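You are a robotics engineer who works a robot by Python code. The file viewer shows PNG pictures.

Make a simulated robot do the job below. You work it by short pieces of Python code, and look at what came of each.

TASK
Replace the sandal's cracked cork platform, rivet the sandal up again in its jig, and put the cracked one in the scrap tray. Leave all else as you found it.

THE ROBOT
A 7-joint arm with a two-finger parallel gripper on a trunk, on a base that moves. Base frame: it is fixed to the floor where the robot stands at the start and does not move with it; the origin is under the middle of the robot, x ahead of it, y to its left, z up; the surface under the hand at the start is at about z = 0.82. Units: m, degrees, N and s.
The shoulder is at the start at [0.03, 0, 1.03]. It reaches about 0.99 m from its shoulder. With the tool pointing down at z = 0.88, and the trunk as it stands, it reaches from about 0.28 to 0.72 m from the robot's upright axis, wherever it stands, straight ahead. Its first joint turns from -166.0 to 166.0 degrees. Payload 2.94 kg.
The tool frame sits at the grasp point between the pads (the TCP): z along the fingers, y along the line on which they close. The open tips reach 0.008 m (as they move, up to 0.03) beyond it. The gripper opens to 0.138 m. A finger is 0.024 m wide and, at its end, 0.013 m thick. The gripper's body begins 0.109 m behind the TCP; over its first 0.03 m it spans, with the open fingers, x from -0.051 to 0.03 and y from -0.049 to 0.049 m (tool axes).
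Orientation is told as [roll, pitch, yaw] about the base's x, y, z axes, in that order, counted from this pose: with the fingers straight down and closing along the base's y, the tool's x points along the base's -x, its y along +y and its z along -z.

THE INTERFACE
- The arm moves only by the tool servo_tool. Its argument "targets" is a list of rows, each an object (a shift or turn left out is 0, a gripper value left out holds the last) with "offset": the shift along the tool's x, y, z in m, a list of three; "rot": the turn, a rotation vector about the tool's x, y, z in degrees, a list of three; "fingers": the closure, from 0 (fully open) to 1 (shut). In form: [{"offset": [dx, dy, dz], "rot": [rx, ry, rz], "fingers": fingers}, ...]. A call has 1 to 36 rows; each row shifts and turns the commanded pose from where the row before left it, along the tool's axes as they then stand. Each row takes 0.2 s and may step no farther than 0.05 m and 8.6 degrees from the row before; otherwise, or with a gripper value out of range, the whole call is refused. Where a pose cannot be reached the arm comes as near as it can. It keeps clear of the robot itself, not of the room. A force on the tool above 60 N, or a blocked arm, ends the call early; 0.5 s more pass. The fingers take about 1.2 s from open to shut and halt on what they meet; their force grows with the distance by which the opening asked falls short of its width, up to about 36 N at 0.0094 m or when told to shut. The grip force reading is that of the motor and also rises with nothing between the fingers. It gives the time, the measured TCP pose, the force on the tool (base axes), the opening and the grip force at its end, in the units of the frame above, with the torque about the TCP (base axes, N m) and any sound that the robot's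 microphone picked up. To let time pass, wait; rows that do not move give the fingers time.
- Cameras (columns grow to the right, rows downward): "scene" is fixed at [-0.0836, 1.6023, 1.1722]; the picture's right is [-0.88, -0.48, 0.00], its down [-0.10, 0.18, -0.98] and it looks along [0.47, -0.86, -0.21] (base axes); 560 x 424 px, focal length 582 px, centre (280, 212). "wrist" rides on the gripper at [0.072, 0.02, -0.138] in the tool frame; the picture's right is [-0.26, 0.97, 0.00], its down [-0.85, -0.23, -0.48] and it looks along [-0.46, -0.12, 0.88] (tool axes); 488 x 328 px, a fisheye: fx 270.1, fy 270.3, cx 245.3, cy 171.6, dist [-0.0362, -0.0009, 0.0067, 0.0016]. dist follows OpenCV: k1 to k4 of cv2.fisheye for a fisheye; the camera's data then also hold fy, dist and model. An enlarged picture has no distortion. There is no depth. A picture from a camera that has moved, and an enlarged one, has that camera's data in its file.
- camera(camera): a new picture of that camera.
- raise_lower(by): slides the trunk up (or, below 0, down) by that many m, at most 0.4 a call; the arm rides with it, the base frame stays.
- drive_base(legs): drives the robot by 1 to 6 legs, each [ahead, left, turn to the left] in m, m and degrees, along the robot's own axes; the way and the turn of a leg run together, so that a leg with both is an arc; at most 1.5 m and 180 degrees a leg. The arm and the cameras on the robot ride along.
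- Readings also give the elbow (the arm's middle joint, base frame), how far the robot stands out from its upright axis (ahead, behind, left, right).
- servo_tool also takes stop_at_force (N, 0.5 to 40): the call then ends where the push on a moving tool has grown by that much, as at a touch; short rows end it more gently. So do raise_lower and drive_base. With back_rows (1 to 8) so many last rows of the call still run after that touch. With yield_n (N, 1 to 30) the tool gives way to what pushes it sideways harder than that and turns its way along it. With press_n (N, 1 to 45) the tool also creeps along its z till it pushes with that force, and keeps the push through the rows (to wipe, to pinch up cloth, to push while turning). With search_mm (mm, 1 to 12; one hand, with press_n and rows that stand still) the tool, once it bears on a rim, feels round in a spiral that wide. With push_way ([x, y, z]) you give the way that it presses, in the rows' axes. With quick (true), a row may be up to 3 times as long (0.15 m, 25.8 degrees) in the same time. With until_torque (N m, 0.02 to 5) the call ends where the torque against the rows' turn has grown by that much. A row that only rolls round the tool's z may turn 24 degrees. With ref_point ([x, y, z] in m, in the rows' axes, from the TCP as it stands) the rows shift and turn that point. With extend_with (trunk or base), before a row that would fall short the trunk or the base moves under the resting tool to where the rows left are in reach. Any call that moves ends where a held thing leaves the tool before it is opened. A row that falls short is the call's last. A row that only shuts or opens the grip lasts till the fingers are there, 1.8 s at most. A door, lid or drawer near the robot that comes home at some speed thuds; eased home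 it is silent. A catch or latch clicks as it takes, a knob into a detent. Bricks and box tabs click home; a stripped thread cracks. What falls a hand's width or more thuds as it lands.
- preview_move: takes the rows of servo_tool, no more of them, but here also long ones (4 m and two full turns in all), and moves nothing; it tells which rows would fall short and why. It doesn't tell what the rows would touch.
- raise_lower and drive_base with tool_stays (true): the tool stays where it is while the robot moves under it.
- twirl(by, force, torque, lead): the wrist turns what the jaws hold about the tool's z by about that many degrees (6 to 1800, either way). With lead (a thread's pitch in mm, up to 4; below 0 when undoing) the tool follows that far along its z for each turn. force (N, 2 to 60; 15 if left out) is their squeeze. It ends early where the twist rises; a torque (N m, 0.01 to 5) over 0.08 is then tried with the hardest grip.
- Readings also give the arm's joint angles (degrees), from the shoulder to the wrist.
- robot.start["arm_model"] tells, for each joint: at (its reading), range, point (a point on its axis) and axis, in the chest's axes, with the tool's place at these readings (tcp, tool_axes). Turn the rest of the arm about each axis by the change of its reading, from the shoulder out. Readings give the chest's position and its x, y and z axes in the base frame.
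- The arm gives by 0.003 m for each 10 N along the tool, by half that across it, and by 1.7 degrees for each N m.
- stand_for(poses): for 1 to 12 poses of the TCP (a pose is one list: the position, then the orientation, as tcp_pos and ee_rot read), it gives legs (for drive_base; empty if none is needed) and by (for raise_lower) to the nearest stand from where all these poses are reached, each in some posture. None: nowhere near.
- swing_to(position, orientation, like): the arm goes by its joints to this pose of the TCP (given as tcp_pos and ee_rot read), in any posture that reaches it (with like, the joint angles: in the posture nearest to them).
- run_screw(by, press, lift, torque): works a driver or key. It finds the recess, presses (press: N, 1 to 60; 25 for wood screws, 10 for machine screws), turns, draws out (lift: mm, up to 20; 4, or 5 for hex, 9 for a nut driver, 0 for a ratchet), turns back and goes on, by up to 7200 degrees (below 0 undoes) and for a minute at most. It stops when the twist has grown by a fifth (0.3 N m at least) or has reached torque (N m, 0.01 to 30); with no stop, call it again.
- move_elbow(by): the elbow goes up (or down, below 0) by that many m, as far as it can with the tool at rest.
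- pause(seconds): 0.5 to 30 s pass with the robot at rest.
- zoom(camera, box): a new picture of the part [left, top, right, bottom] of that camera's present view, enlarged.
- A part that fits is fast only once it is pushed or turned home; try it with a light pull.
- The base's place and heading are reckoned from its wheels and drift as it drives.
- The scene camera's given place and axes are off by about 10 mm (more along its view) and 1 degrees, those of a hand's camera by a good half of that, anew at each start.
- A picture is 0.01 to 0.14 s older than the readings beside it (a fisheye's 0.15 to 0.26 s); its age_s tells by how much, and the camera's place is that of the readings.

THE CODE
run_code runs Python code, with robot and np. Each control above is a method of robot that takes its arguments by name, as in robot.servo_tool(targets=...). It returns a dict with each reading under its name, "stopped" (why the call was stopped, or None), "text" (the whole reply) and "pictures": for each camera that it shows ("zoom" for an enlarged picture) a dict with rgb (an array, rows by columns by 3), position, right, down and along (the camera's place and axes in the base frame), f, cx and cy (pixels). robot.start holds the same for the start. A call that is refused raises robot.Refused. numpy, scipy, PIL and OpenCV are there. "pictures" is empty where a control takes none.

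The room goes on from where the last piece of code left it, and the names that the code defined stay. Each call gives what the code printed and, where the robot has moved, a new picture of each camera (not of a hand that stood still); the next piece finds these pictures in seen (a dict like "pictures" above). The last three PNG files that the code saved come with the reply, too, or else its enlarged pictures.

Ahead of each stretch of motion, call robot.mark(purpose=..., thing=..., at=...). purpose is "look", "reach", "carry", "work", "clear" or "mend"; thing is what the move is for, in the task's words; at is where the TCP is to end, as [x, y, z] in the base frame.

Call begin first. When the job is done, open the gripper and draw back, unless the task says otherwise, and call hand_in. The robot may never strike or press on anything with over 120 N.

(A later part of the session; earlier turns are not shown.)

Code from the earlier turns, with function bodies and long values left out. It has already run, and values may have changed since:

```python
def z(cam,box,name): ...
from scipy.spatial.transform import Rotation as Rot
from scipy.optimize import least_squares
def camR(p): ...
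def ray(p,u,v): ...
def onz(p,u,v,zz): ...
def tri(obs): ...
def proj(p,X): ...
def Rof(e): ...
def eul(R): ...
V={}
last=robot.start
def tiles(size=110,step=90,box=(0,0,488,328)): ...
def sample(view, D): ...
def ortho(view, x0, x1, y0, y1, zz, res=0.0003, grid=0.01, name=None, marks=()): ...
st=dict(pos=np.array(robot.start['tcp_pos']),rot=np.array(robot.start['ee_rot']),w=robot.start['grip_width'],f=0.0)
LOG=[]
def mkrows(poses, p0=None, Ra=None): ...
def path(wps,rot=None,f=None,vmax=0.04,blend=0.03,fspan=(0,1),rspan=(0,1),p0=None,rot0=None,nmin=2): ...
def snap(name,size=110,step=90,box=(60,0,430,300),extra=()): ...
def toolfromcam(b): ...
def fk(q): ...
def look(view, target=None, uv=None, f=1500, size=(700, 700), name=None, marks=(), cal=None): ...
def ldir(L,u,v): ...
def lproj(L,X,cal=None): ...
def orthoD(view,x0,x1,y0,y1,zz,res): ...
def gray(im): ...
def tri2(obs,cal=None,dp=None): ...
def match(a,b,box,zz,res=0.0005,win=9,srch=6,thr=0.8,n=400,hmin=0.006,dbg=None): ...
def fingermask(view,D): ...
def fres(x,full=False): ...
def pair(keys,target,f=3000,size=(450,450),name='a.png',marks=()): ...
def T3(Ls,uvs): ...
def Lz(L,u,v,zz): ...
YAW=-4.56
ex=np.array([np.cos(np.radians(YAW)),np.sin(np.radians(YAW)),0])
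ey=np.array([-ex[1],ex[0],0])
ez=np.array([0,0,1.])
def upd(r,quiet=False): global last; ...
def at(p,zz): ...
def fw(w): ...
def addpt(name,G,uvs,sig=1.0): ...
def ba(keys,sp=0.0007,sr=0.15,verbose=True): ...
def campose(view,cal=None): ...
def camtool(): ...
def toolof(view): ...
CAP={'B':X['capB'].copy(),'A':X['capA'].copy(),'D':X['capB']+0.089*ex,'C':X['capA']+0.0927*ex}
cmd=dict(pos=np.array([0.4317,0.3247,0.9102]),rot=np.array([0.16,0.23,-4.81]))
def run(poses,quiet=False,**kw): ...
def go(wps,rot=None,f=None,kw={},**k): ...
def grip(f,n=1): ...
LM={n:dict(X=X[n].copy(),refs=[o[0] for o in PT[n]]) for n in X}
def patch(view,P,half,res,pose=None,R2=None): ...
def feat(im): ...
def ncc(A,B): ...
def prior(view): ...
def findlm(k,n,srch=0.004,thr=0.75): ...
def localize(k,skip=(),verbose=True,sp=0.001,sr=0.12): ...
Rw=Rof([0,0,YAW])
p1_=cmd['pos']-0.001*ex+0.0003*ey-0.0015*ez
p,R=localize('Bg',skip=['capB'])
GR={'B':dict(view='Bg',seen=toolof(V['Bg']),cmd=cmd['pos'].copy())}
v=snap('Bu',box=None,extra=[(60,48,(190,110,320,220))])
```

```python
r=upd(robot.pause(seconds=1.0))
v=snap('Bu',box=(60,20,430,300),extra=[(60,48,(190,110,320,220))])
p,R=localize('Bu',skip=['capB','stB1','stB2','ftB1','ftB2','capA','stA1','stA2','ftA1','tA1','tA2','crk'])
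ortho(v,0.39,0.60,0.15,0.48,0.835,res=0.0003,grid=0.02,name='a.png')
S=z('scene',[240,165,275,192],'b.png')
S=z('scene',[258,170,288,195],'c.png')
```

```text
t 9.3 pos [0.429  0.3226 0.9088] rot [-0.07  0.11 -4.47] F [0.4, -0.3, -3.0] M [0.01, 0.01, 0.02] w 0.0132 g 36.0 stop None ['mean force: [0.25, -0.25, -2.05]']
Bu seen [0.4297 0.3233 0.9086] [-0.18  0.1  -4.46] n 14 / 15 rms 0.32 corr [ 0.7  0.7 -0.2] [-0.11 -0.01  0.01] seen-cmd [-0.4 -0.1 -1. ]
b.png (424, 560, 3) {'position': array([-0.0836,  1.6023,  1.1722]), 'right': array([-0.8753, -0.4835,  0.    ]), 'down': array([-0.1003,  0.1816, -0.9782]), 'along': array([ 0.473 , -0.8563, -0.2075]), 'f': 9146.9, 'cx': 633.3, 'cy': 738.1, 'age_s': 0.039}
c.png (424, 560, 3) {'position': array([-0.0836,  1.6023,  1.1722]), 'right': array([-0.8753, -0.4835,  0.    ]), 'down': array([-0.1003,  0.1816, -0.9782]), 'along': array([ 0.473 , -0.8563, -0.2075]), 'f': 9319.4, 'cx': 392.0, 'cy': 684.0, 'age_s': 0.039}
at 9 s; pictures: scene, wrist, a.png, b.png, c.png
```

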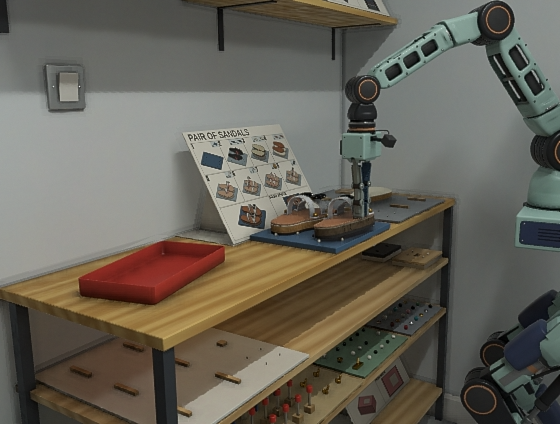

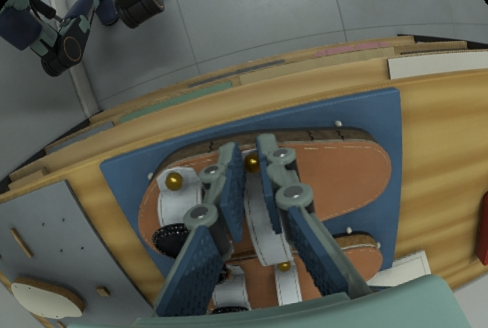

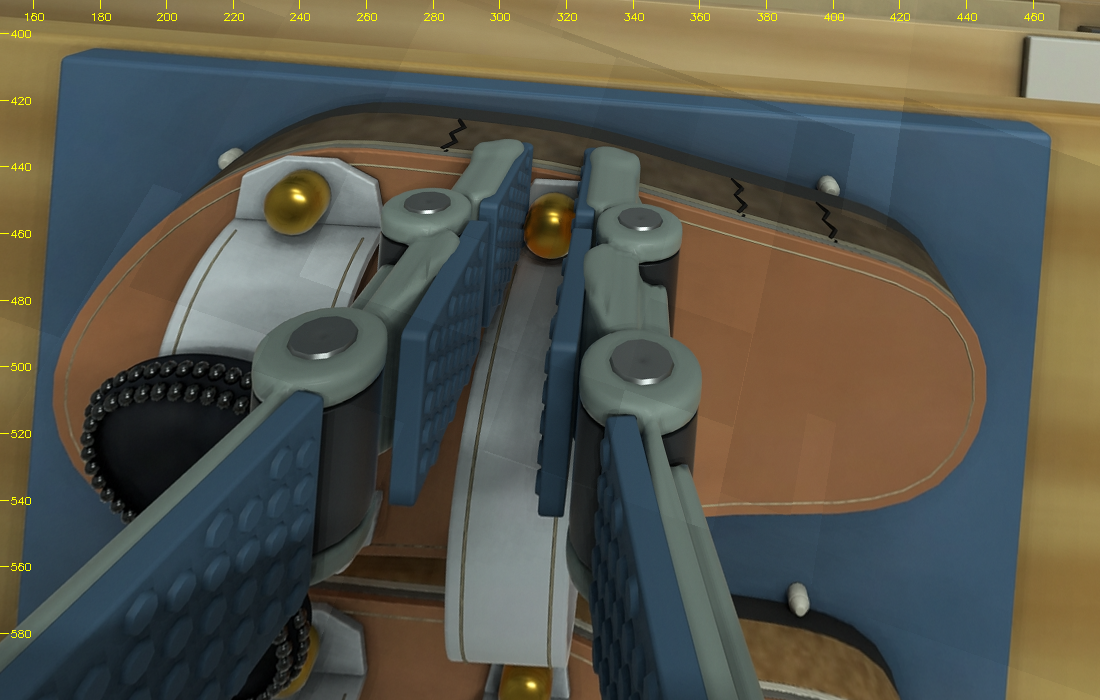

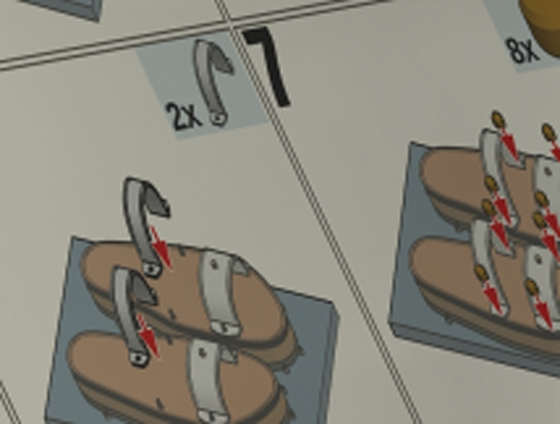

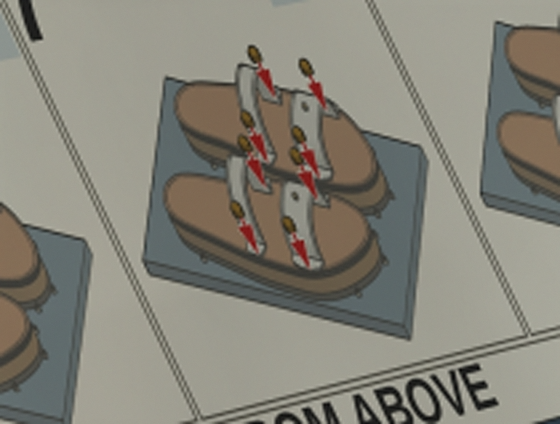

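```python
robot.mark(purpose='mend',thing='sandal',at=list(GR['B']['cmd']))
go([GR['B']['cmd']],vmax=0.003,kw=dict(stop_at_force=8))
r=upd(robot.pause(seconds=0.5))
v=snap('Bd',box=(60,20,430,300),extra=[(60,48,(190,110,320,220))])
OWN=['capB','stB1','stB2','ftB1','ftB2','capA','stA1','stA2','ftA1','tA1','tA2','crk']
p,R=localize('Bd',skip=OWN)
for n in OWN:
    m=findlm('Bd',n)
    if m:
        o,Rc=campose(v);d=Rc@m[0];P=LM[n]['X'];print(n,np.round((o+d*(P[2]-o[2])/d[2]-P)*1000,2),round(m[1],2))
ortho(v,0.39,0.60,0.15,0.48,0.835,res=0.0003,grid=0.02,name='a.png')
S=z('scene',[310,190,385,245],'b.png')
```

```text
t 10.9 pos [0.4287 0.3242 0.9041] rot [ 0.12  0.18 -4.48] F [-1.9, 0.9, -0.8] M [0.05, 0.0, 0.01] w 0.0132 g 35.4 stop stopped in row 6: the force on the tool changed by as much as was asked; the commanded pose now lies on the row's line, as far along as the tool got ["stopped in row 6: the force on the tool changed by as much as was asked; the commanded pose now lies on the row's line, as far along as the tool got"]
   meas-cmd mm [0. 0. 0.] [0. 0. 0.]
t 11.4 pos [0.4288 0.3241 0.9042] rot [ 0.08  0.22 -4.48] F [-1.9, 1.7, 0.5] M [0.06, -0.01, 0.04] w 0.0132 g 36.5 stop None ['mean force: [-1.59, 1.65, 0.11]']
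Bd seen [0.43  0.324 0.903] [-0.09  0.04 -4.47] n 15 / 15 rms 0.51 corr [ 1.2 -0.  -1.2] [-0.19 -0.16  0.02] seen-cmd [ 1.3 -0.2 -1.1]
capA [ 3.29 -3.88  0.  ] 0.91
stA1 [ 2.89 -3.58  0.  ] 0.93
ftA1 [ 3.06 -3.82  0.  ] 0.94
tA2 [ 2.6  -3.01  0.  ] 0.97
crk [1.7  1.24 0.  ] 0.85
b.png (424, 560, 3) {'position': array([-0.0836,  1.6023,  1.1722]), 'right': array([-0.8753, -0.4835,  0.    ]), 'down': array([-0.1003,  0.1816, -0.9782]), 'along': array([ 0.473 , -0.8563, -0.2075]), 'f': 4349.1, 'cx': -224.0, 'cy': 170.9, 'age_s': 0.024}
at 11 s; pictures: scene, wrist, a.png, b.png
```

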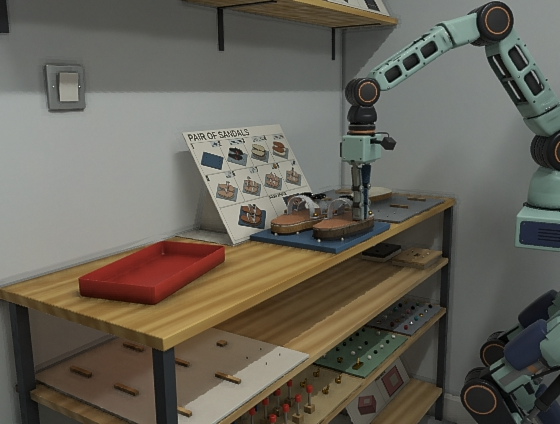

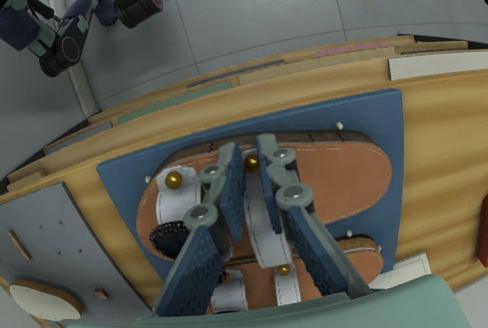

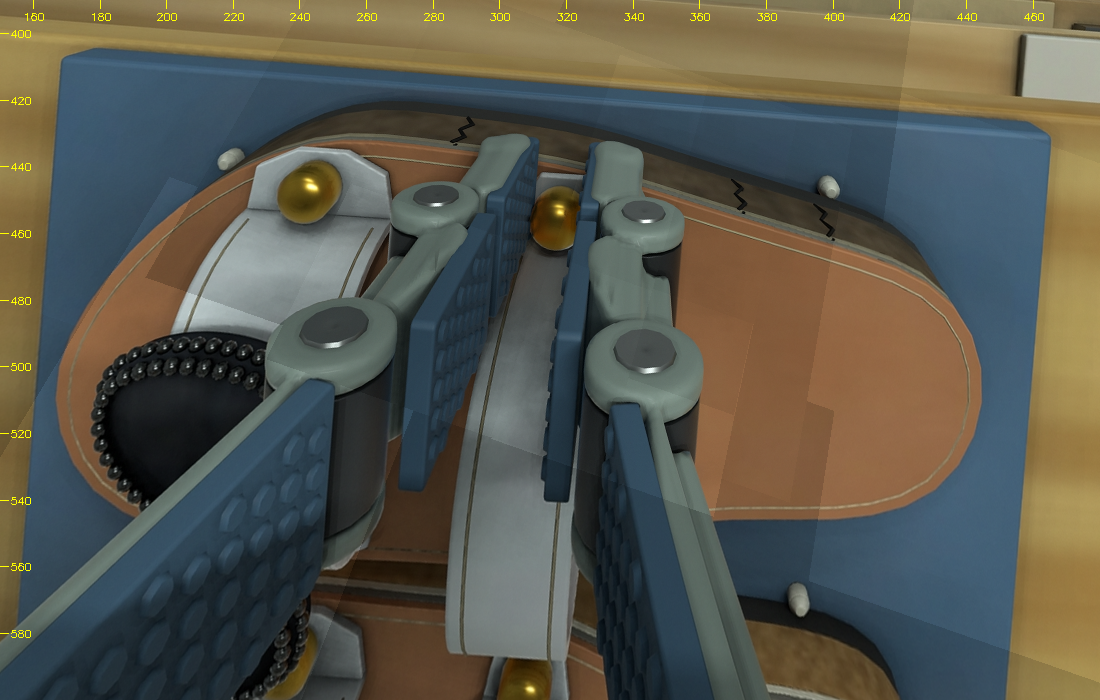

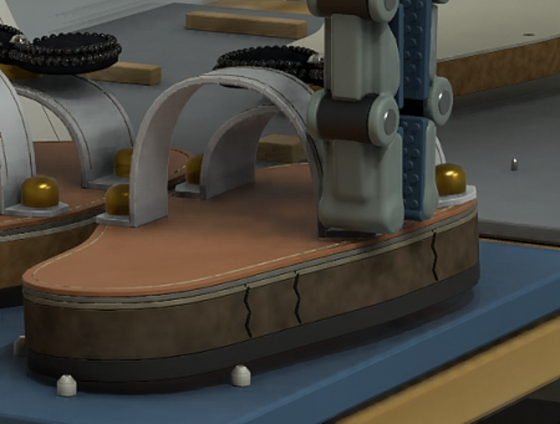

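```python
def objfit(k,names,srch=0.009,c0=None):
    v=V[k];o,Rc=campose(v);ob={}
    for n in names:
        m=findlm(k,n,srch,0.7)
        if m: ob[n]=Rc@m[0]
    c0=CAP['B'] if c0 is None else c0
    def res(e):
        Q=Rot.from_rotvec(e[:3]).as_matrix();r=[]
        for n,d in ob.items():
            P=c0+Q@(LM[n]['X']-c0)+e[3:]-o;r+=list((P/np.linalg.norm(P)-d)/0.0007)
        return np.r_[r,e[:3]/0.2,e[3:]/0.02]
    q=least_squares(res,np.zeros(6),loss='soft_l1',x_scale=0.001)
    print(k,'rot',np.round(np.degrees(q.x[:3]),2),'shift',np.round(q.x[3:]*1000,2),dict(zip(ob,np.round(np.linalg.norm(res(q.x)[:-6].reshape(-1,3),axis=1),1))))
    return q.x
# more landmarks on our sandal from the two best seated views
def addlm(name,P,refs,r=0.005): LM[name]=dict(X=np.array(P),refs=list(refs),r=r)
GG=pair(['s1','Bg','Bd'],[0.47,0.38,0.86],f=1300,size=(600,600),name='a.png')
GH=pair(['s1','Bg','Bd'],[0.47,0.22,0.86],f=1300,size=(600,600),name='b.png')
for k in ['Bg','Bu','Bd']: e=objfit(k,OWN)
S=z('scene',[305,215,345,247],'c.png')
```

```text
Bg rot [-0.02  0.67 -0.  ] shift [ 0.08 -0.13 -0.19] {'capA': np.float64(1.4), 'stA1': np.float64(0.4), 'stA2': np.float64(5.1), 'ftA1': np.float64(1.0), 'tA1': np.float64(0.3), 'tA2': np.float64(0.3), 'crk': np.float64(0.2)}
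Bu rot [0.98 6.38 1.53] shift [-0.39 -1.32 11.89] {'capA': np.float64(2.8), 'stA1': np.float64(4.0), 'ftA1': np.float64(1.0), 'tA2': np.float64(0.9), 'crk': np.float64(0.1)}
Bd rot [1.1  3.23 0.84] shift [-0.15 -0.89  6.44] {'capA': np.float64(1.2), 'stA1': np.float64(2.2), 'stA2': np.float64(19.6), 'ftA1': np.float64(0.8), 'tA1': np.float64(4.2), 'tA2': np.float64(1.6), 'crk': np.float64(0.5)}
c.png (424, 560, 3) {'position': array([-0.0836,  1.6023,  1.1722]), 'right': array([-0.8753, -0.4835,  0.    ]), 'down': array([-0.1003,  0.1816, -0.9782]), 'along': array([ 0.473 , -0.8563, -0.2075]), 'f': 7717.7, 'cx': -316.2, 'cy': -39.8, 'age_s': 0.024}
at 11 s; pictures: a.png, b.png, c.png
```

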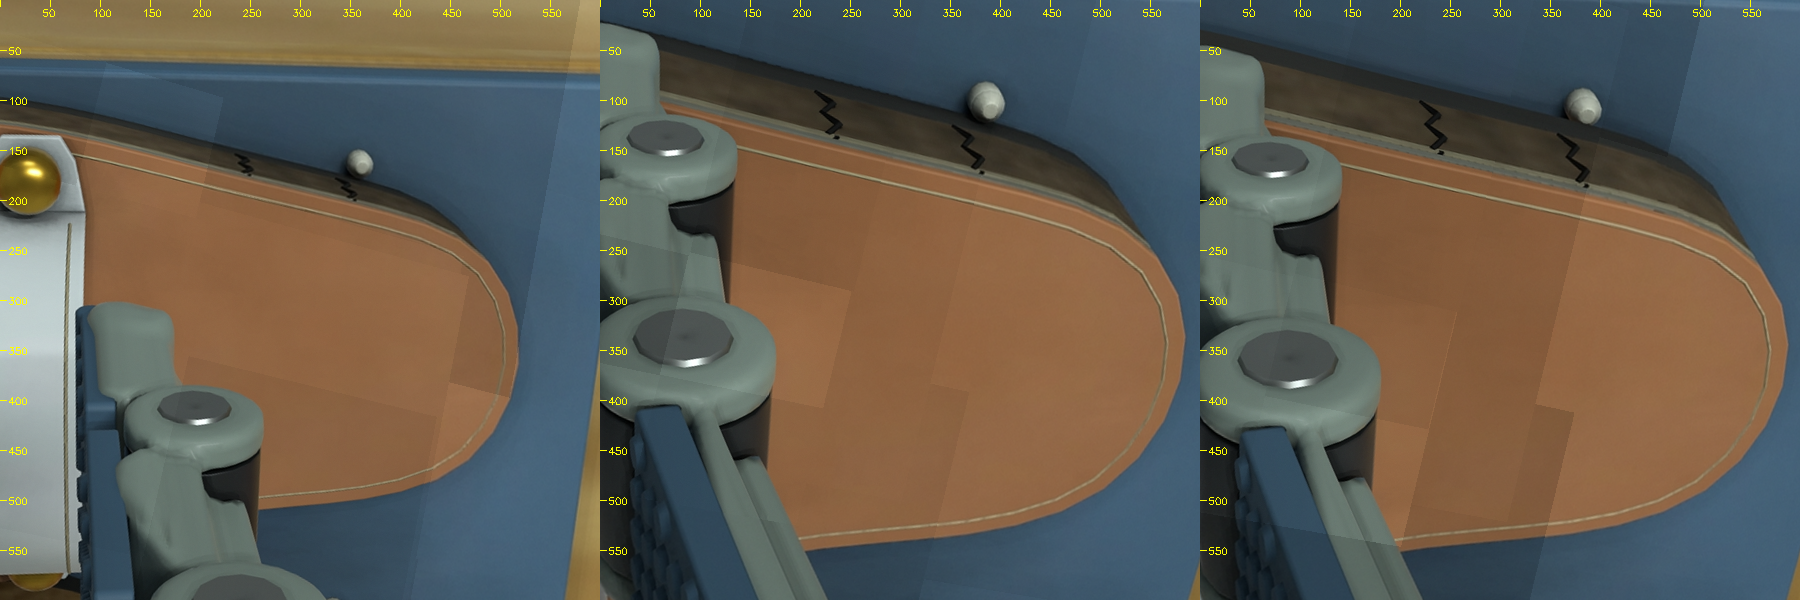

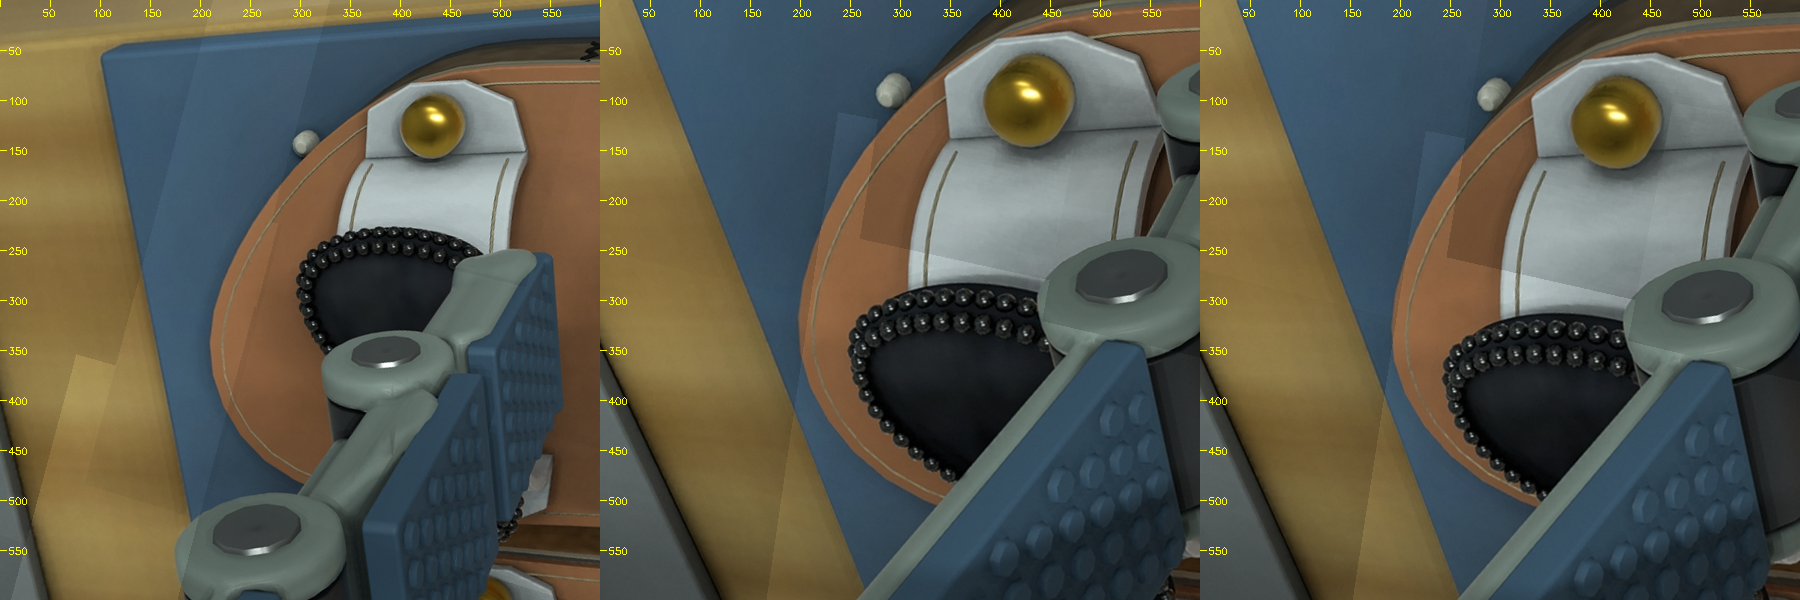

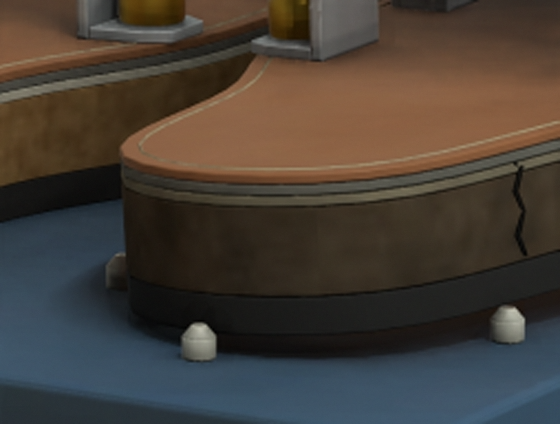

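```python
def run(poses,quiet=False,**kw):
    rows=mkrows(poses,cmd['pos'],Rof(cmd['rot']));r=robot.servo_tool(targets=rows,**kw)
    fs=[x['fingers'] for x in rows if 'fingers' in x]
    if fs: st['f']=fs[-1]
    upd(r,quiet)
    if r['stopped']:
        import re
        m=re.search(r'row (\d+)',r['stopped']);P=[(cmd['pos'],Rof(cmd['rot']))]+[(np.array(a),b) for a,b,_ in poses];best=None
        pm=(st['pos']+np.array(r['tcp_pos']))/2;Rm=Rof(st['rot'])
        for (a,A),(b,B) in zip(P[:-1],P[1:]):
            rv=Rot.from_matrix(A.T@B).as_rotvec()
            for t in np.linspace(0,1,41):
                p=a+(b-a)*t;Rr=A@Rot.from_rotvec(rv*t).as_matrix();e=np.linalg.norm(p-pm)**2+(0.3*Rot.from_matrix(Rr.T@Rm).magnitude())**2
                if best is None or e<best[0]: best=(e,p,Rr)
        cmd['pos']=best[1];cmd['rot']=eul(best[2])
    else: cmd['pos']=np.array(poses[-1][0]);cmd['rot']=eul(poses[-1][1])
    if 'press_n' in kw or 'yield_n' in kw: cmd['pos']=st['pos'].copy()
    LOG[-1]['cmd']=(cmd['pos'].copy(),cmd['rot'].copy())
    if not quiet: print('   meas-cmd mm',np.round((st['pos']-cmd['pos'])*1000,1),np.round(st['rot']-cmd['rot'],2))
    return r
g0=GR['B']['cmd'];cmd['pos']=at(g0,0.9040);cmd['rot']=np.array([0,0,YAW])
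ps=[(at(g0+0.0018*ex+0.0006*ey,0.9035),Rof([0,0,YAW-0.5]),None),(at(g0+0.0016*ex+0.0006*ey,0.9015),Rof([0,0,YAW-0.5]),None),(at(g0+0.0008*ex+0.0003*ey,0.8995),Rof([0,0,YAW-0.3]),None),(g0,Rw,None)]
run(ps,stop_at_force=12)
r=upd(robot.pause(seconds=0.5))
v=snap('Bd2',box=(60,20,430,300),extra=[(60,48,(190,110,320,220))])
p,R=localize('Bd2',skip=OWN);e=objfit('Bd2',OWN)
L=look(v,target=CAP['B'],f=2500,size=(800,700),name='a.png',marks=[CAP['B']])
S=z('scene',[310,190,385,245],'b.png')
```

```text
t 12.6 pos [0.4305 0.325  0.8973] rot [ 0.15 -0.11 -4.61] F [-0.9, 1.5, 0.1] M [0.04, -0.06, -0.02] w 0.0132 g 35.4 stop None []
   meas-cmd mm [ 0.3  1.7 -0.3] [ 0.15 -0.11 -0.05]
t 13.1 pos [0.4304 0.325  0.8973] rot [ 0.12 -0.06 -4.6 ] F [-0.3, 1.2, 0.0] M [0.04, -0.04, -0.02] w 0.0132 g 35.8 stop None ['mean force: [-0.4, 1.69, 0.12]']
Bd2 seen [0.4302 0.3238 0.8967] [ 0.   -0.18 -4.49] n 16 / 16 rms 0.57 corr [-0.2 -1.2 -0.6] [-0.13 -0.11  0.1 ] seen-cmd [ 0.1  0.5 -0.9]
Bd2 rot [ 0.02  1.05 -0.22] shift [ 0.47 -0.58 -0.11] {'capA': np.float64(1.6), 'stA1': np.float64(0.5), 'stA2': np.float64(5.7), 'ftA1': np.float64(1.2), 'tA1': np.float64(0.4), 'tA2': np.float64(0.2), 'crk': np.float64(0.3)}
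b.png (424, 560, 3) {'position': array([-0.0836,  1.6023,  1.1722]), 'right': array([-0.8753, -0.4835,  0.    ]), 'down': array([-0.1003,  0.1816, -0.9782]), 'along': array([ 0.473 , -0.8563, -0.2075]), 'f': 4349.1, 'cx': -224.0, 'cy': 170.9, 'age_s': 0.044}
at 13 s; pictures: scene, wrist, a.png, b.png
```

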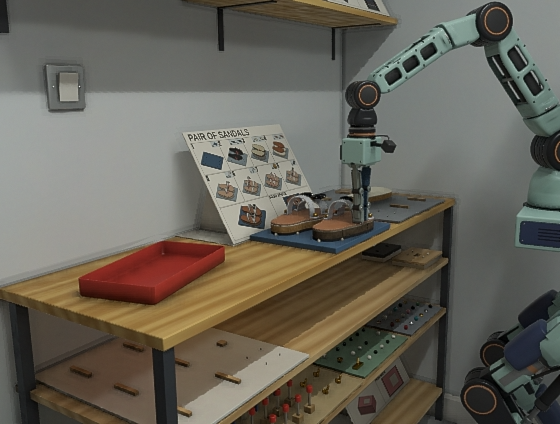

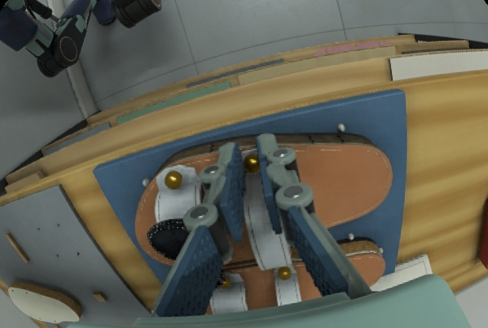

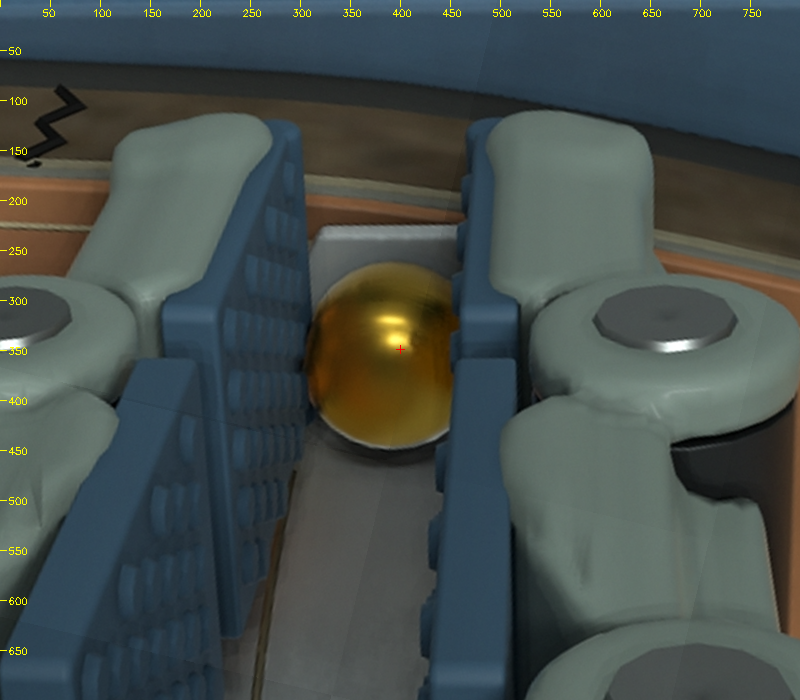

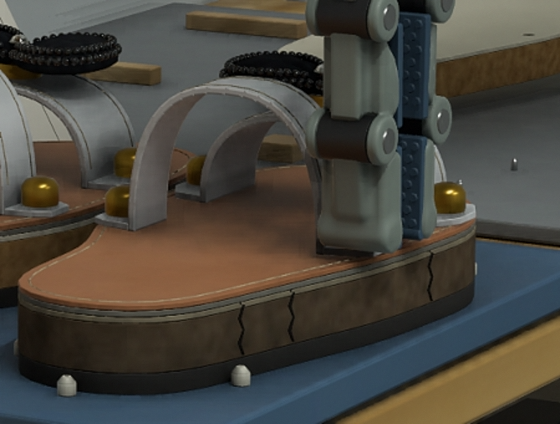

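```python
def lean(th): return Rot.from_rotvec(ey*np.radians(th)).as_matrix()@Rw
Pt=np.array([-0.0062,0,0.0277]);G0=cmd['pos']+Rw@Pt
def Lift(ph,gap=0.0015,h=0.0025,a=0.007):
    ph=np.radians(abs(ph));return max(0,(h+a*np.sin(ph))/np.cos(ph)-h-gap)
def levpose(th,bias=0.001): return (G0+(Lift(th)-bias)*ez-lean(th)@Pt,lean(th),None)
robot.mark(purpose='work',thing='rivet cap',at=list(levpose(-17)[0]))
run([levpose(t) for t in [-2,-5,-8,-11,-13,-15,-17]],stop_at_force=15)
print(last['text'])
r=upd(robot.pause(seconds=0.5))
v=snap('Bl1',box=(60,20,430,300),extra=[(60,48,(190,110,320,220))])
p,R=localize('Bl1',skip=OWN);e=objfit('Bl1',OWN)
L=look(v,target=CAP['B'],f=2500,size=(800,700),name='a.png',marks=[CAP['B']])
S=z('scene',[340,195,390,240],'b.png')
```

```text
t 14.9 pos [0.4225 0.3252 0.8953] rot [  0.34 -17.26  -4.74] F [1.5, 0.5, 2.0] M [0.04, 0.0, -0.01] w 0.0132 g 35.3 stop None []
   meas-cmd mm [0.2 1.3 1. ] [ 0.34 -0.26 -0.18]
time_s: 14.9
tcp_pos: [0.4216, 0.3231, 0.8939]
ee_rot: [0.3, -17.3, -4.6]
wrist_force: [1.5, 0.5, 2.0]
moment: [0.04, 0.0, -0.01]
grip_width: 0.0132
grasp_force: 35.3
joint angles: [-42.9, 21.4, 4.4, 108.7, -23.0, 41.1, 67.7]
elbow: [0.1454, 0.1137, 1.351]
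joints allow a turn about the tool's z of: [170.0, -270.0]
trunk travel left (down, up): [-0.25, 0.204]
robot x, y, heading: [0.0023, -0.0006, -0.0]
stands out: [0.443, 0.283, 0.382, 0.283]
chest position: [0.0004, -0.0007, 1.0299]
chest axes: [[1.0, -0.0001, 0.0001], [0.0001, 1.0, 0.0001], [-0.0001, -0.0001, 1.0]]
t 15.4 pos [0.4226 0.3252 0.8953] rot [  0.34 -17.16  -4.75] F [2.0, 0.4, 2.3] M [0.04, -0.02, 0.01] w 0.0132 g 35.9 stop None ['mean force: [2.08, -0.22, 2.64]']
Bl1 seen [0.4231 0.3245 0.8934] [  0.03 -17.23  -4.59] n 8 / 9 rms 0.98 corr [ 0.6 -0.7 -1.8] [-0.3  -0.04  0.07] seen-cmd [ 0.8  0.6 -0.9]
Bl1 rot [ -9.7  -20.7   -4.66] shift [ 20.83 -11.64 -26.27] {'stA1': np.float64(0.5), 'ftA1': np.float64(0.4), 'tA2': np.float64(0.1)}
b.png (424, 560, 3) {'position': array([-0.0836,  1.6023,  1.1722]), 'right': array([-0.8753, -0.4835,  0.    ]), 'down': array([-0.1003,  0.1816, -0.9782]), 'along': array([ 0.473 , -0.8563, -0.2075]), 'f': 5488.1, 'cx': -520.9, 'cy': 160.2, 'age_s': 0.046}
at 15 s; pictures: scene, wrist, a.png, b.png
```

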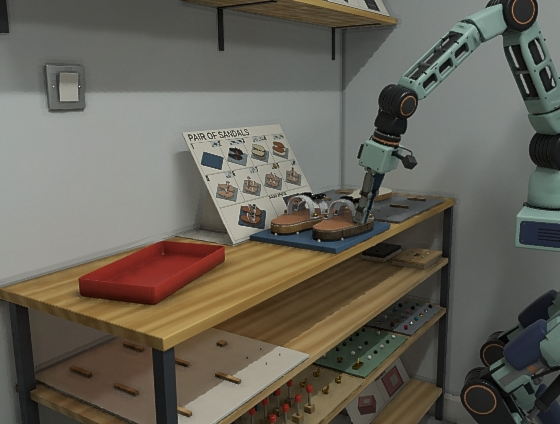

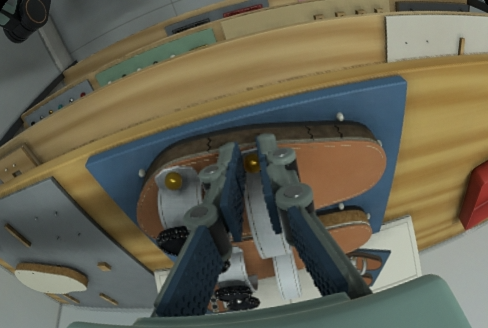

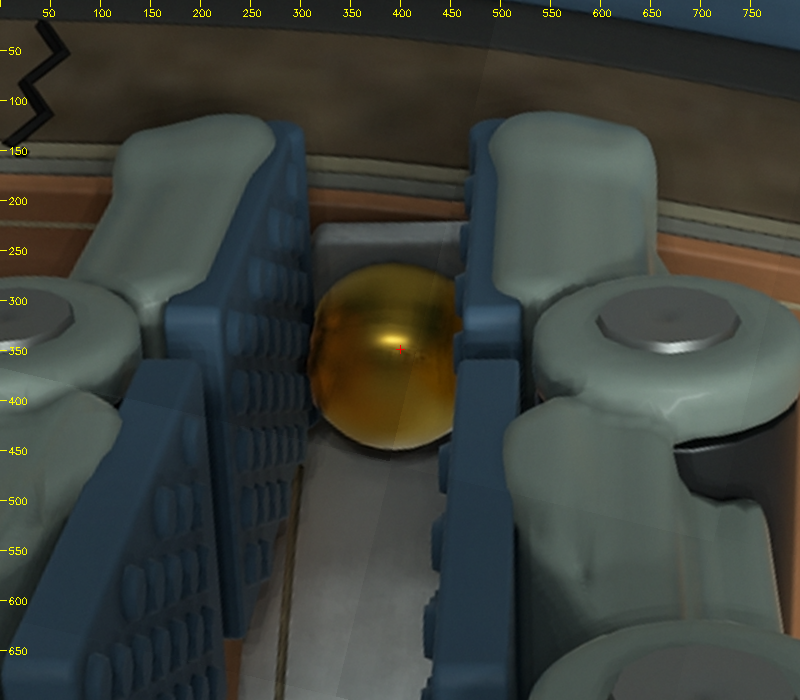

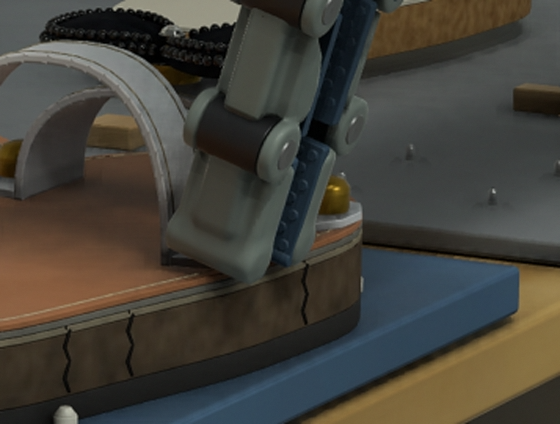

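```python
G0=G0+0.0003*ex
run([levpose(t) for t in [-19,-21,-22.5,-24]],stop_at_force=15)
r=upd(robot.pause(seconds=0.5))
v=snap('Bl2',box=(60,20,430,300),extra=[(60,48,(190,110,320,220))])
p,R=localize('Bl2',skip=OWN)
L=look(v,target=CAP['B'],f=2500,size=(800,700),name='a.png',marks=[CAP['B']])
S=z('scene',[340,195,390,240],'b.png')
```

```text
t 16.5 pos [0.4187 0.3249 0.8925] rot [ -0.08 -24.2   -4.34] F [1.3, 0.8, 2.3] M [0.02, -0.13, -0.04] w 0.0132 g 35.6 stop None ['heard: pop']
   meas-cmd mm [-1.   0.7 -1. ] [-0.08 -0.2   0.22]
t 17.0 pos [0.4187 0.3249 0.8924] rot [ -0.01 -24.13  -4.39] F [0.6, 0.8, 3.8] M [0.01, -0.07, 0.0] w 0.0132 g 35.5 stop None ['mean force: [1.19, 0.63, 3.13]']
Bl2 seen [0.4191 0.3247 0.8923] [ -0.21 -24.09  -4.41] n 6 / 8 rms 0.71 corr [ 0.4 -0.2 -0.1] [-0.18  0.05 -0.1 ] seen-cmd [-0.6  0.5 -1.2]
b.png (424, 560, 3) {'position': array([-0.0836,  1.6023,  1.1722]), 'right': array([-0.8753, -0.4835,  0.    ]), 'down': array([-0.1003,  0.1816, -0.9782]), 'along': array([ 0.473 , -0.8563, -0.2075]), 'f': 5488.1, 'cx': -520.9, 'cy': 160.2, 'age_s': 0.05}
at 17 s; pictures: scene, wrist, a.png, b.png
```

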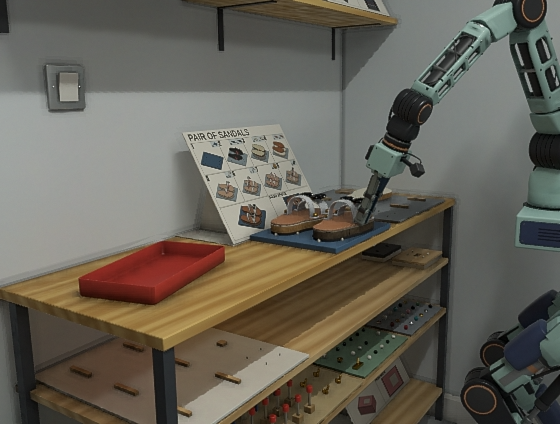

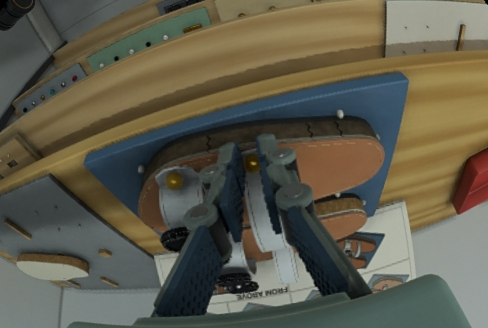

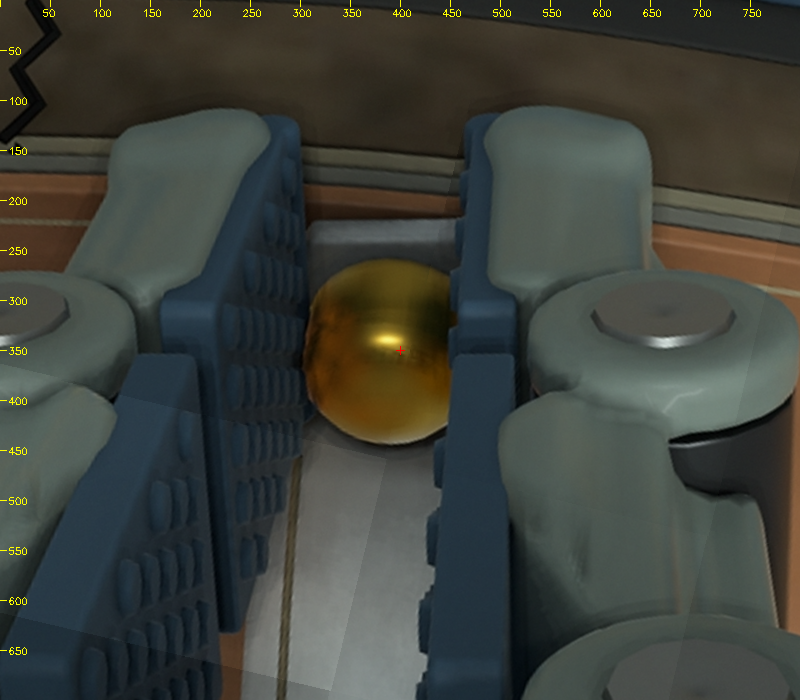

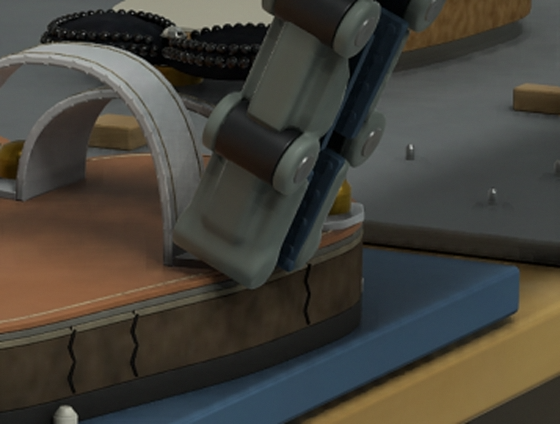

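```python
def gp(th,dz): return (G0+dz*ez-lean(th)@Pt,lean(th),None)
print(Lift(24))
run([gp(-21,0.0013),gp(-16,0.0015),gp(-10,0.0015),gp(-4,0.0015),gp(0,0.0015),gp(1.5,0.0018),gp(0,0.005),gp(0,0.010),gp(0,0.016)],stop_at_force=10)
r=upd(robot.pause(seconds=0.5))
v=snap('Bo',box=(60,20,430,300),extra=[(60,48,(190,110,320,220))])
p,R=localize('Bo',skip=OWN);e=objfit('Bo',OWN[1:])
L=look(v,target=CAP['B'],f=2500,size=(800,700),name='a.png',marks=[CAP['B']])
S=z('scene',[340,195,390,240],'b.png')
```

```text
0.00185319149342487
t 19.2 pos [0.4294 0.3232 0.9137] rot [-0.03  0.06 -4.65] F [0.0, 0.3, 1.0] M [0.0, -0.01, -0.01] w 0.0132 g 35.2 stop None []
   meas-cmd mm [-1.  -0.2  0.2] [-0.03  0.06 -0.09]
t 19.7 pos [0.4295 0.3234 0.9133] rot [-0.08  0.09 -4.66] F [0.0, -0.3, -0.5] M [-0.01, 0.03, -0.01] w 0.0132 g 35.5 stop None ['mean force: [-0.01, 0.12, 0.15]']
Bo seen [0.4293 0.323  0.9122] [-0.1   0.05 -4.71] n 16 / 16 rms 0.38 corr [-0.2 -0.3 -1.1] [-0.02 -0.04 -0.05] seen-cmd [-1.1 -0.3 -1.4]
Bo rot [-0.19  1.63  0.04] shift [-0.24 -0.93 -0.15] {'capA': np.float64(1.3), 'stA1': np.float64(0.8), 'ftA1': np.float64(0.2), 'tA1': np.float64(0.4), 'tA2': np.float64(0.8), 'crk': np.float64(0.1)}
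b.png (424, 560, 3) {'position': array([-0.0836,  1.6023,  1.1722]), 'right': array([-0.8753, -0.4835,  0.    ]), 'down': array([-0.1003,  0.1816, -0.9782]), 'along': array([ 0.473 , -0.8563, -0.2075]), 'f': 5488.1, 'cx': -520.9, 'cy': 160.2, 'age_s': 0.04}
at 20 s; pictures: scene, wrist, a.png, b.png
```

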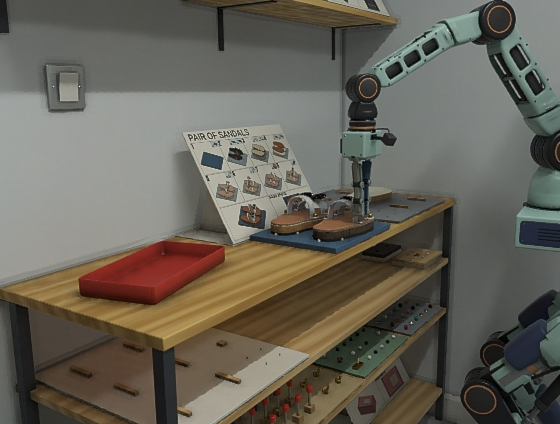

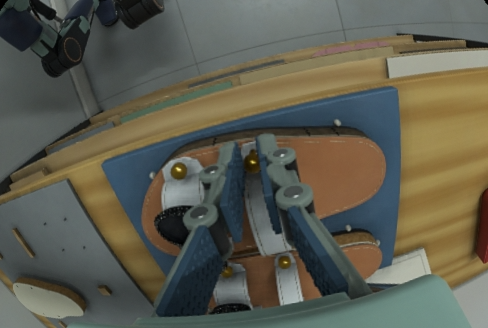

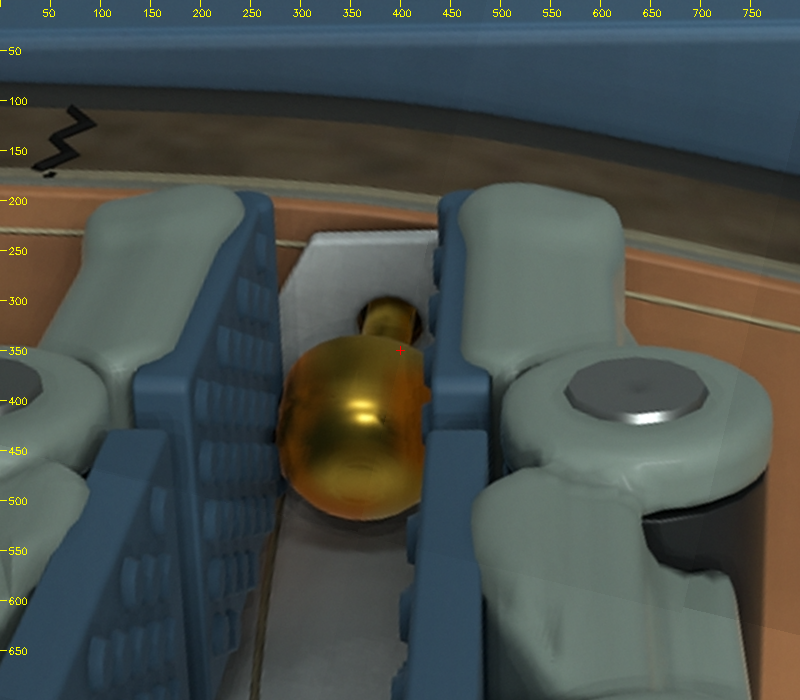

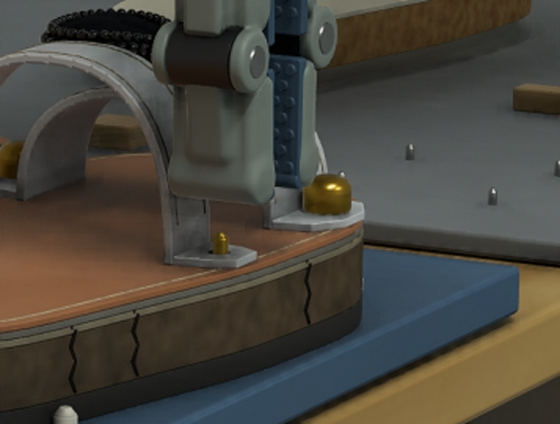

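```python
for n in ['capB']: LM[n]['off']=True
PARK={'B':np.array([0.428,0.083,0]),'A':np.array([0.486,0.0785,0]),'D':np.array([0.525,0.0755,0]),'C':np.array([0.560,0.0727,0])}
SGN={'B':-1,'A':-1,'D':1,'C':1}
def parktcp(n,zz): return at(PARK[n]+SGN[n]*0.0062*ex,zz)
robot.mark(purpose='carry',thing='rivet cap',at=list(parktcp('B',0.859)))
go([[0.420,0.321,0.937],[0.418,0.11,0.925],parktcp('B',0.868)],vmax=0.045,blend=0.04)
go([parktcp('B',0.855)],vmax=0.003,kw=dict(stop_at_force=6))
r=upd(robot.pause(seconds=0.5))
v=snap('Bp',box=(60,20,430,300),extra=[(60,48,(190,110,320,220))])
p,R=localize('Bp',skip=OWN)
L=look(v,target=at(PARK['B'],0.832),f=2500,size=(800,700),name='a.png',marks=[at(PARK['B'],0.832)])
S=z('scene',[365,185,415,230],'b.png')
```

```text
t 22.0 pos [0.4195 0.0813 0.8668] rot [-0.01  0.18 -4.6 ] F [0.2, -0.2, 0.8] M [0.01, -0.04, -0.03] w 0.0132 g 35.7 stop None []
   meas-cmd mm [-2.3 -2.2 -1.2] [-0.01  0.18 -0.04]
t 23.8 pos [0.4207 0.083  0.8606] rot [-0.09  0.03 -4.81] F [0.0, 0.5, 0.8] M [-0.03, -0.03, 0.0] w 0.0132 g 35.8 stop stopped in row 7: the force on the tool changed by as much as was asked; the commanded pose now lies on the row's line, as far along as the tool got ["stopped in row 7: the force on the tool changed by as much as was asked; the commanded pose now lies on the row's line, as far along as the tool got"]
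   meas-cmd mm [-1.1 -0.5  0.5] [-0.09  0.03 -0.25]
t 24.3 pos [0.4206 0.083  0.8606] rot [-0.09  0.03 -4.81] F [0.8, -0.5, 0.9] M [0.0, -0.04, 0.01] w 0.0132 g 35.6 stop None ['mean force: [0.32, 0.19, 0.99]']
Bp seen [0.422  0.0828 0.8587] [-0.14  0.01 -4.05] n 2 / 2 rms 0.28 corr [ 1.4 -0.2 -1.9] [-0.05 -0.01  0.76] seen-cmd [ 0.2 -0.7 -1.4]
b.png (424, 560, 3) {'position': array([-0.0836,  1.6023,  1.1722]), 'right': array([-0.8753, -0.4835,  0.    ]), 'down': array([-0.1003,  0.1816, -0.9782]), 'along': array([ 0.473 , -0.8563, -0.2075]), 'f': 5488.1, 'cx': -756.4, 'cy': 254.4, 'age_s': 0.022}
at 24 s; pictures: scene, wrist, a.png, b.png
```

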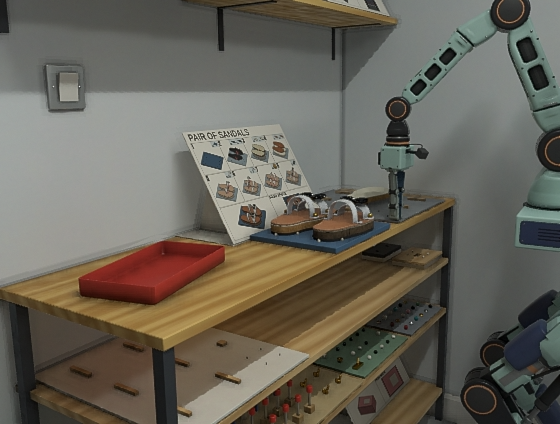

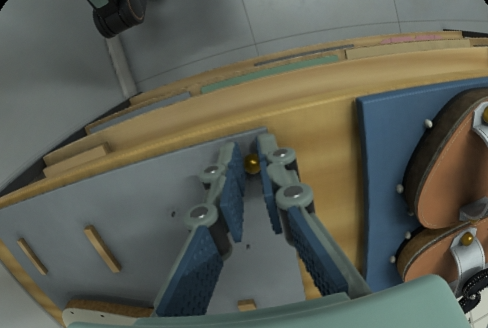

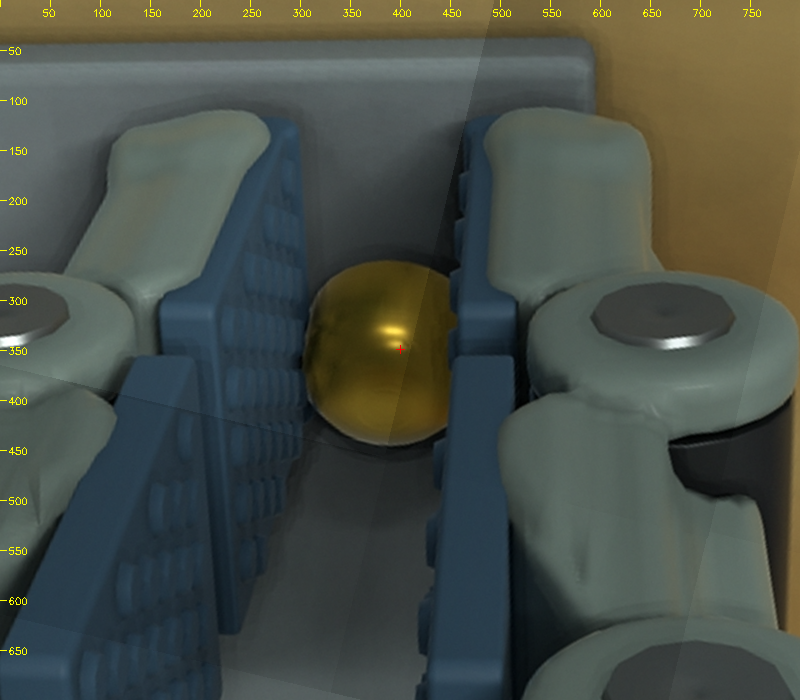

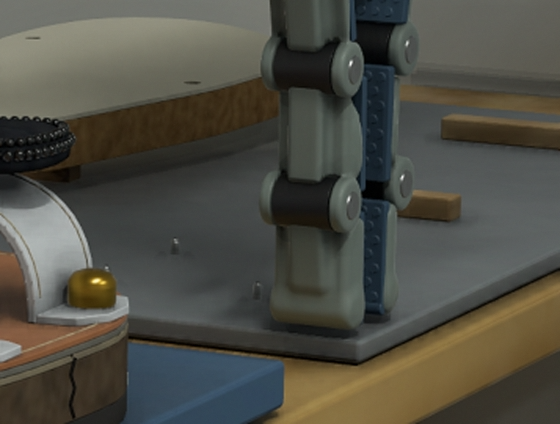

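```python
go([cmd['pos']-0.0022*ez],vmax=0.002)
r=upd(robot.pause(seconds=0.5))
v=snap('Bp2',box=None,extra=[(60,48,(190,110,320,220))])
L=look(v,target=at(PARK['B'],0.832),f=2500,size=(800,700),name='a.png')
robot.mark(purpose='clear',thing='rivet cap',at=list(cmd['pos']+0.02*ez))
run([(cmd['pos']+0.0005*ez,Rw,fw(0.017)),(cmd['pos']+0.0005*ez,Rw,fw(0.022)),(cmd['pos']+0.0005*ez,Rw,fw(0.022))])
r=upd(robot.pause(seconds=0.5))
v=snap('Bp3',box=(60,20,430,300),extra=[(60,48,(190,110,320,220))])
L=look(v,target=at(PARK['B'],0.832),f=2500,size=(800,700),name='b.png')
ortho(v,0.39,0.70,-0.20,0.30,0.828,res=0.0004,grid=0.02,name='c.png')
```

```text
t 24.8 pos [0.4211 0.0832 0.8588] rot [-0.03  0.   -4.75] F [-0.3, 0.1, 7.3] M [0.01, -0.03, 0.0] w 0.0132 g 36.2 stop None []
   meas-cmd mm [-0.7 -0.2  0.9] [-0.03  0.   -0.19]
t 25.3 pos [0.4212 0.0832 0.8588] rot [-0.04 -0.03 -4.74] F [-0.6, 0.1, 7.2] M [-0.05, -0.07, -0.03] w 0.0132 g 35.8 stop None ['mean force: [-0.57, -0.52, 7.31]']
t 27.3 pos [0.421  0.0845 0.8568] rot [-0.11  0.24 -4.69] F [0.2, -0.5, 0.3] M [-0.09, -0.04, 0.0] w 0.0217 g 0.1 stop None ['mean force: [-0.08, -0.36, 0.54]']
   meas-cmd mm [-0.8  1.  -1.6] [-0.11  0.24 -0.13]
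t 27.9 pos [0.421  0.0845 0.8568] rot [-0.11  0.24 -4.68] F [-0.1, -0.3, 0.7] M [-0.02, 0.03, 0.01] w 0.0217 g 0.1 stop None ['mean force: [-0.01, -0.32, 0.78]']
at 28 s; pictures: scene, wrist, a.png, b.png, c.png
```

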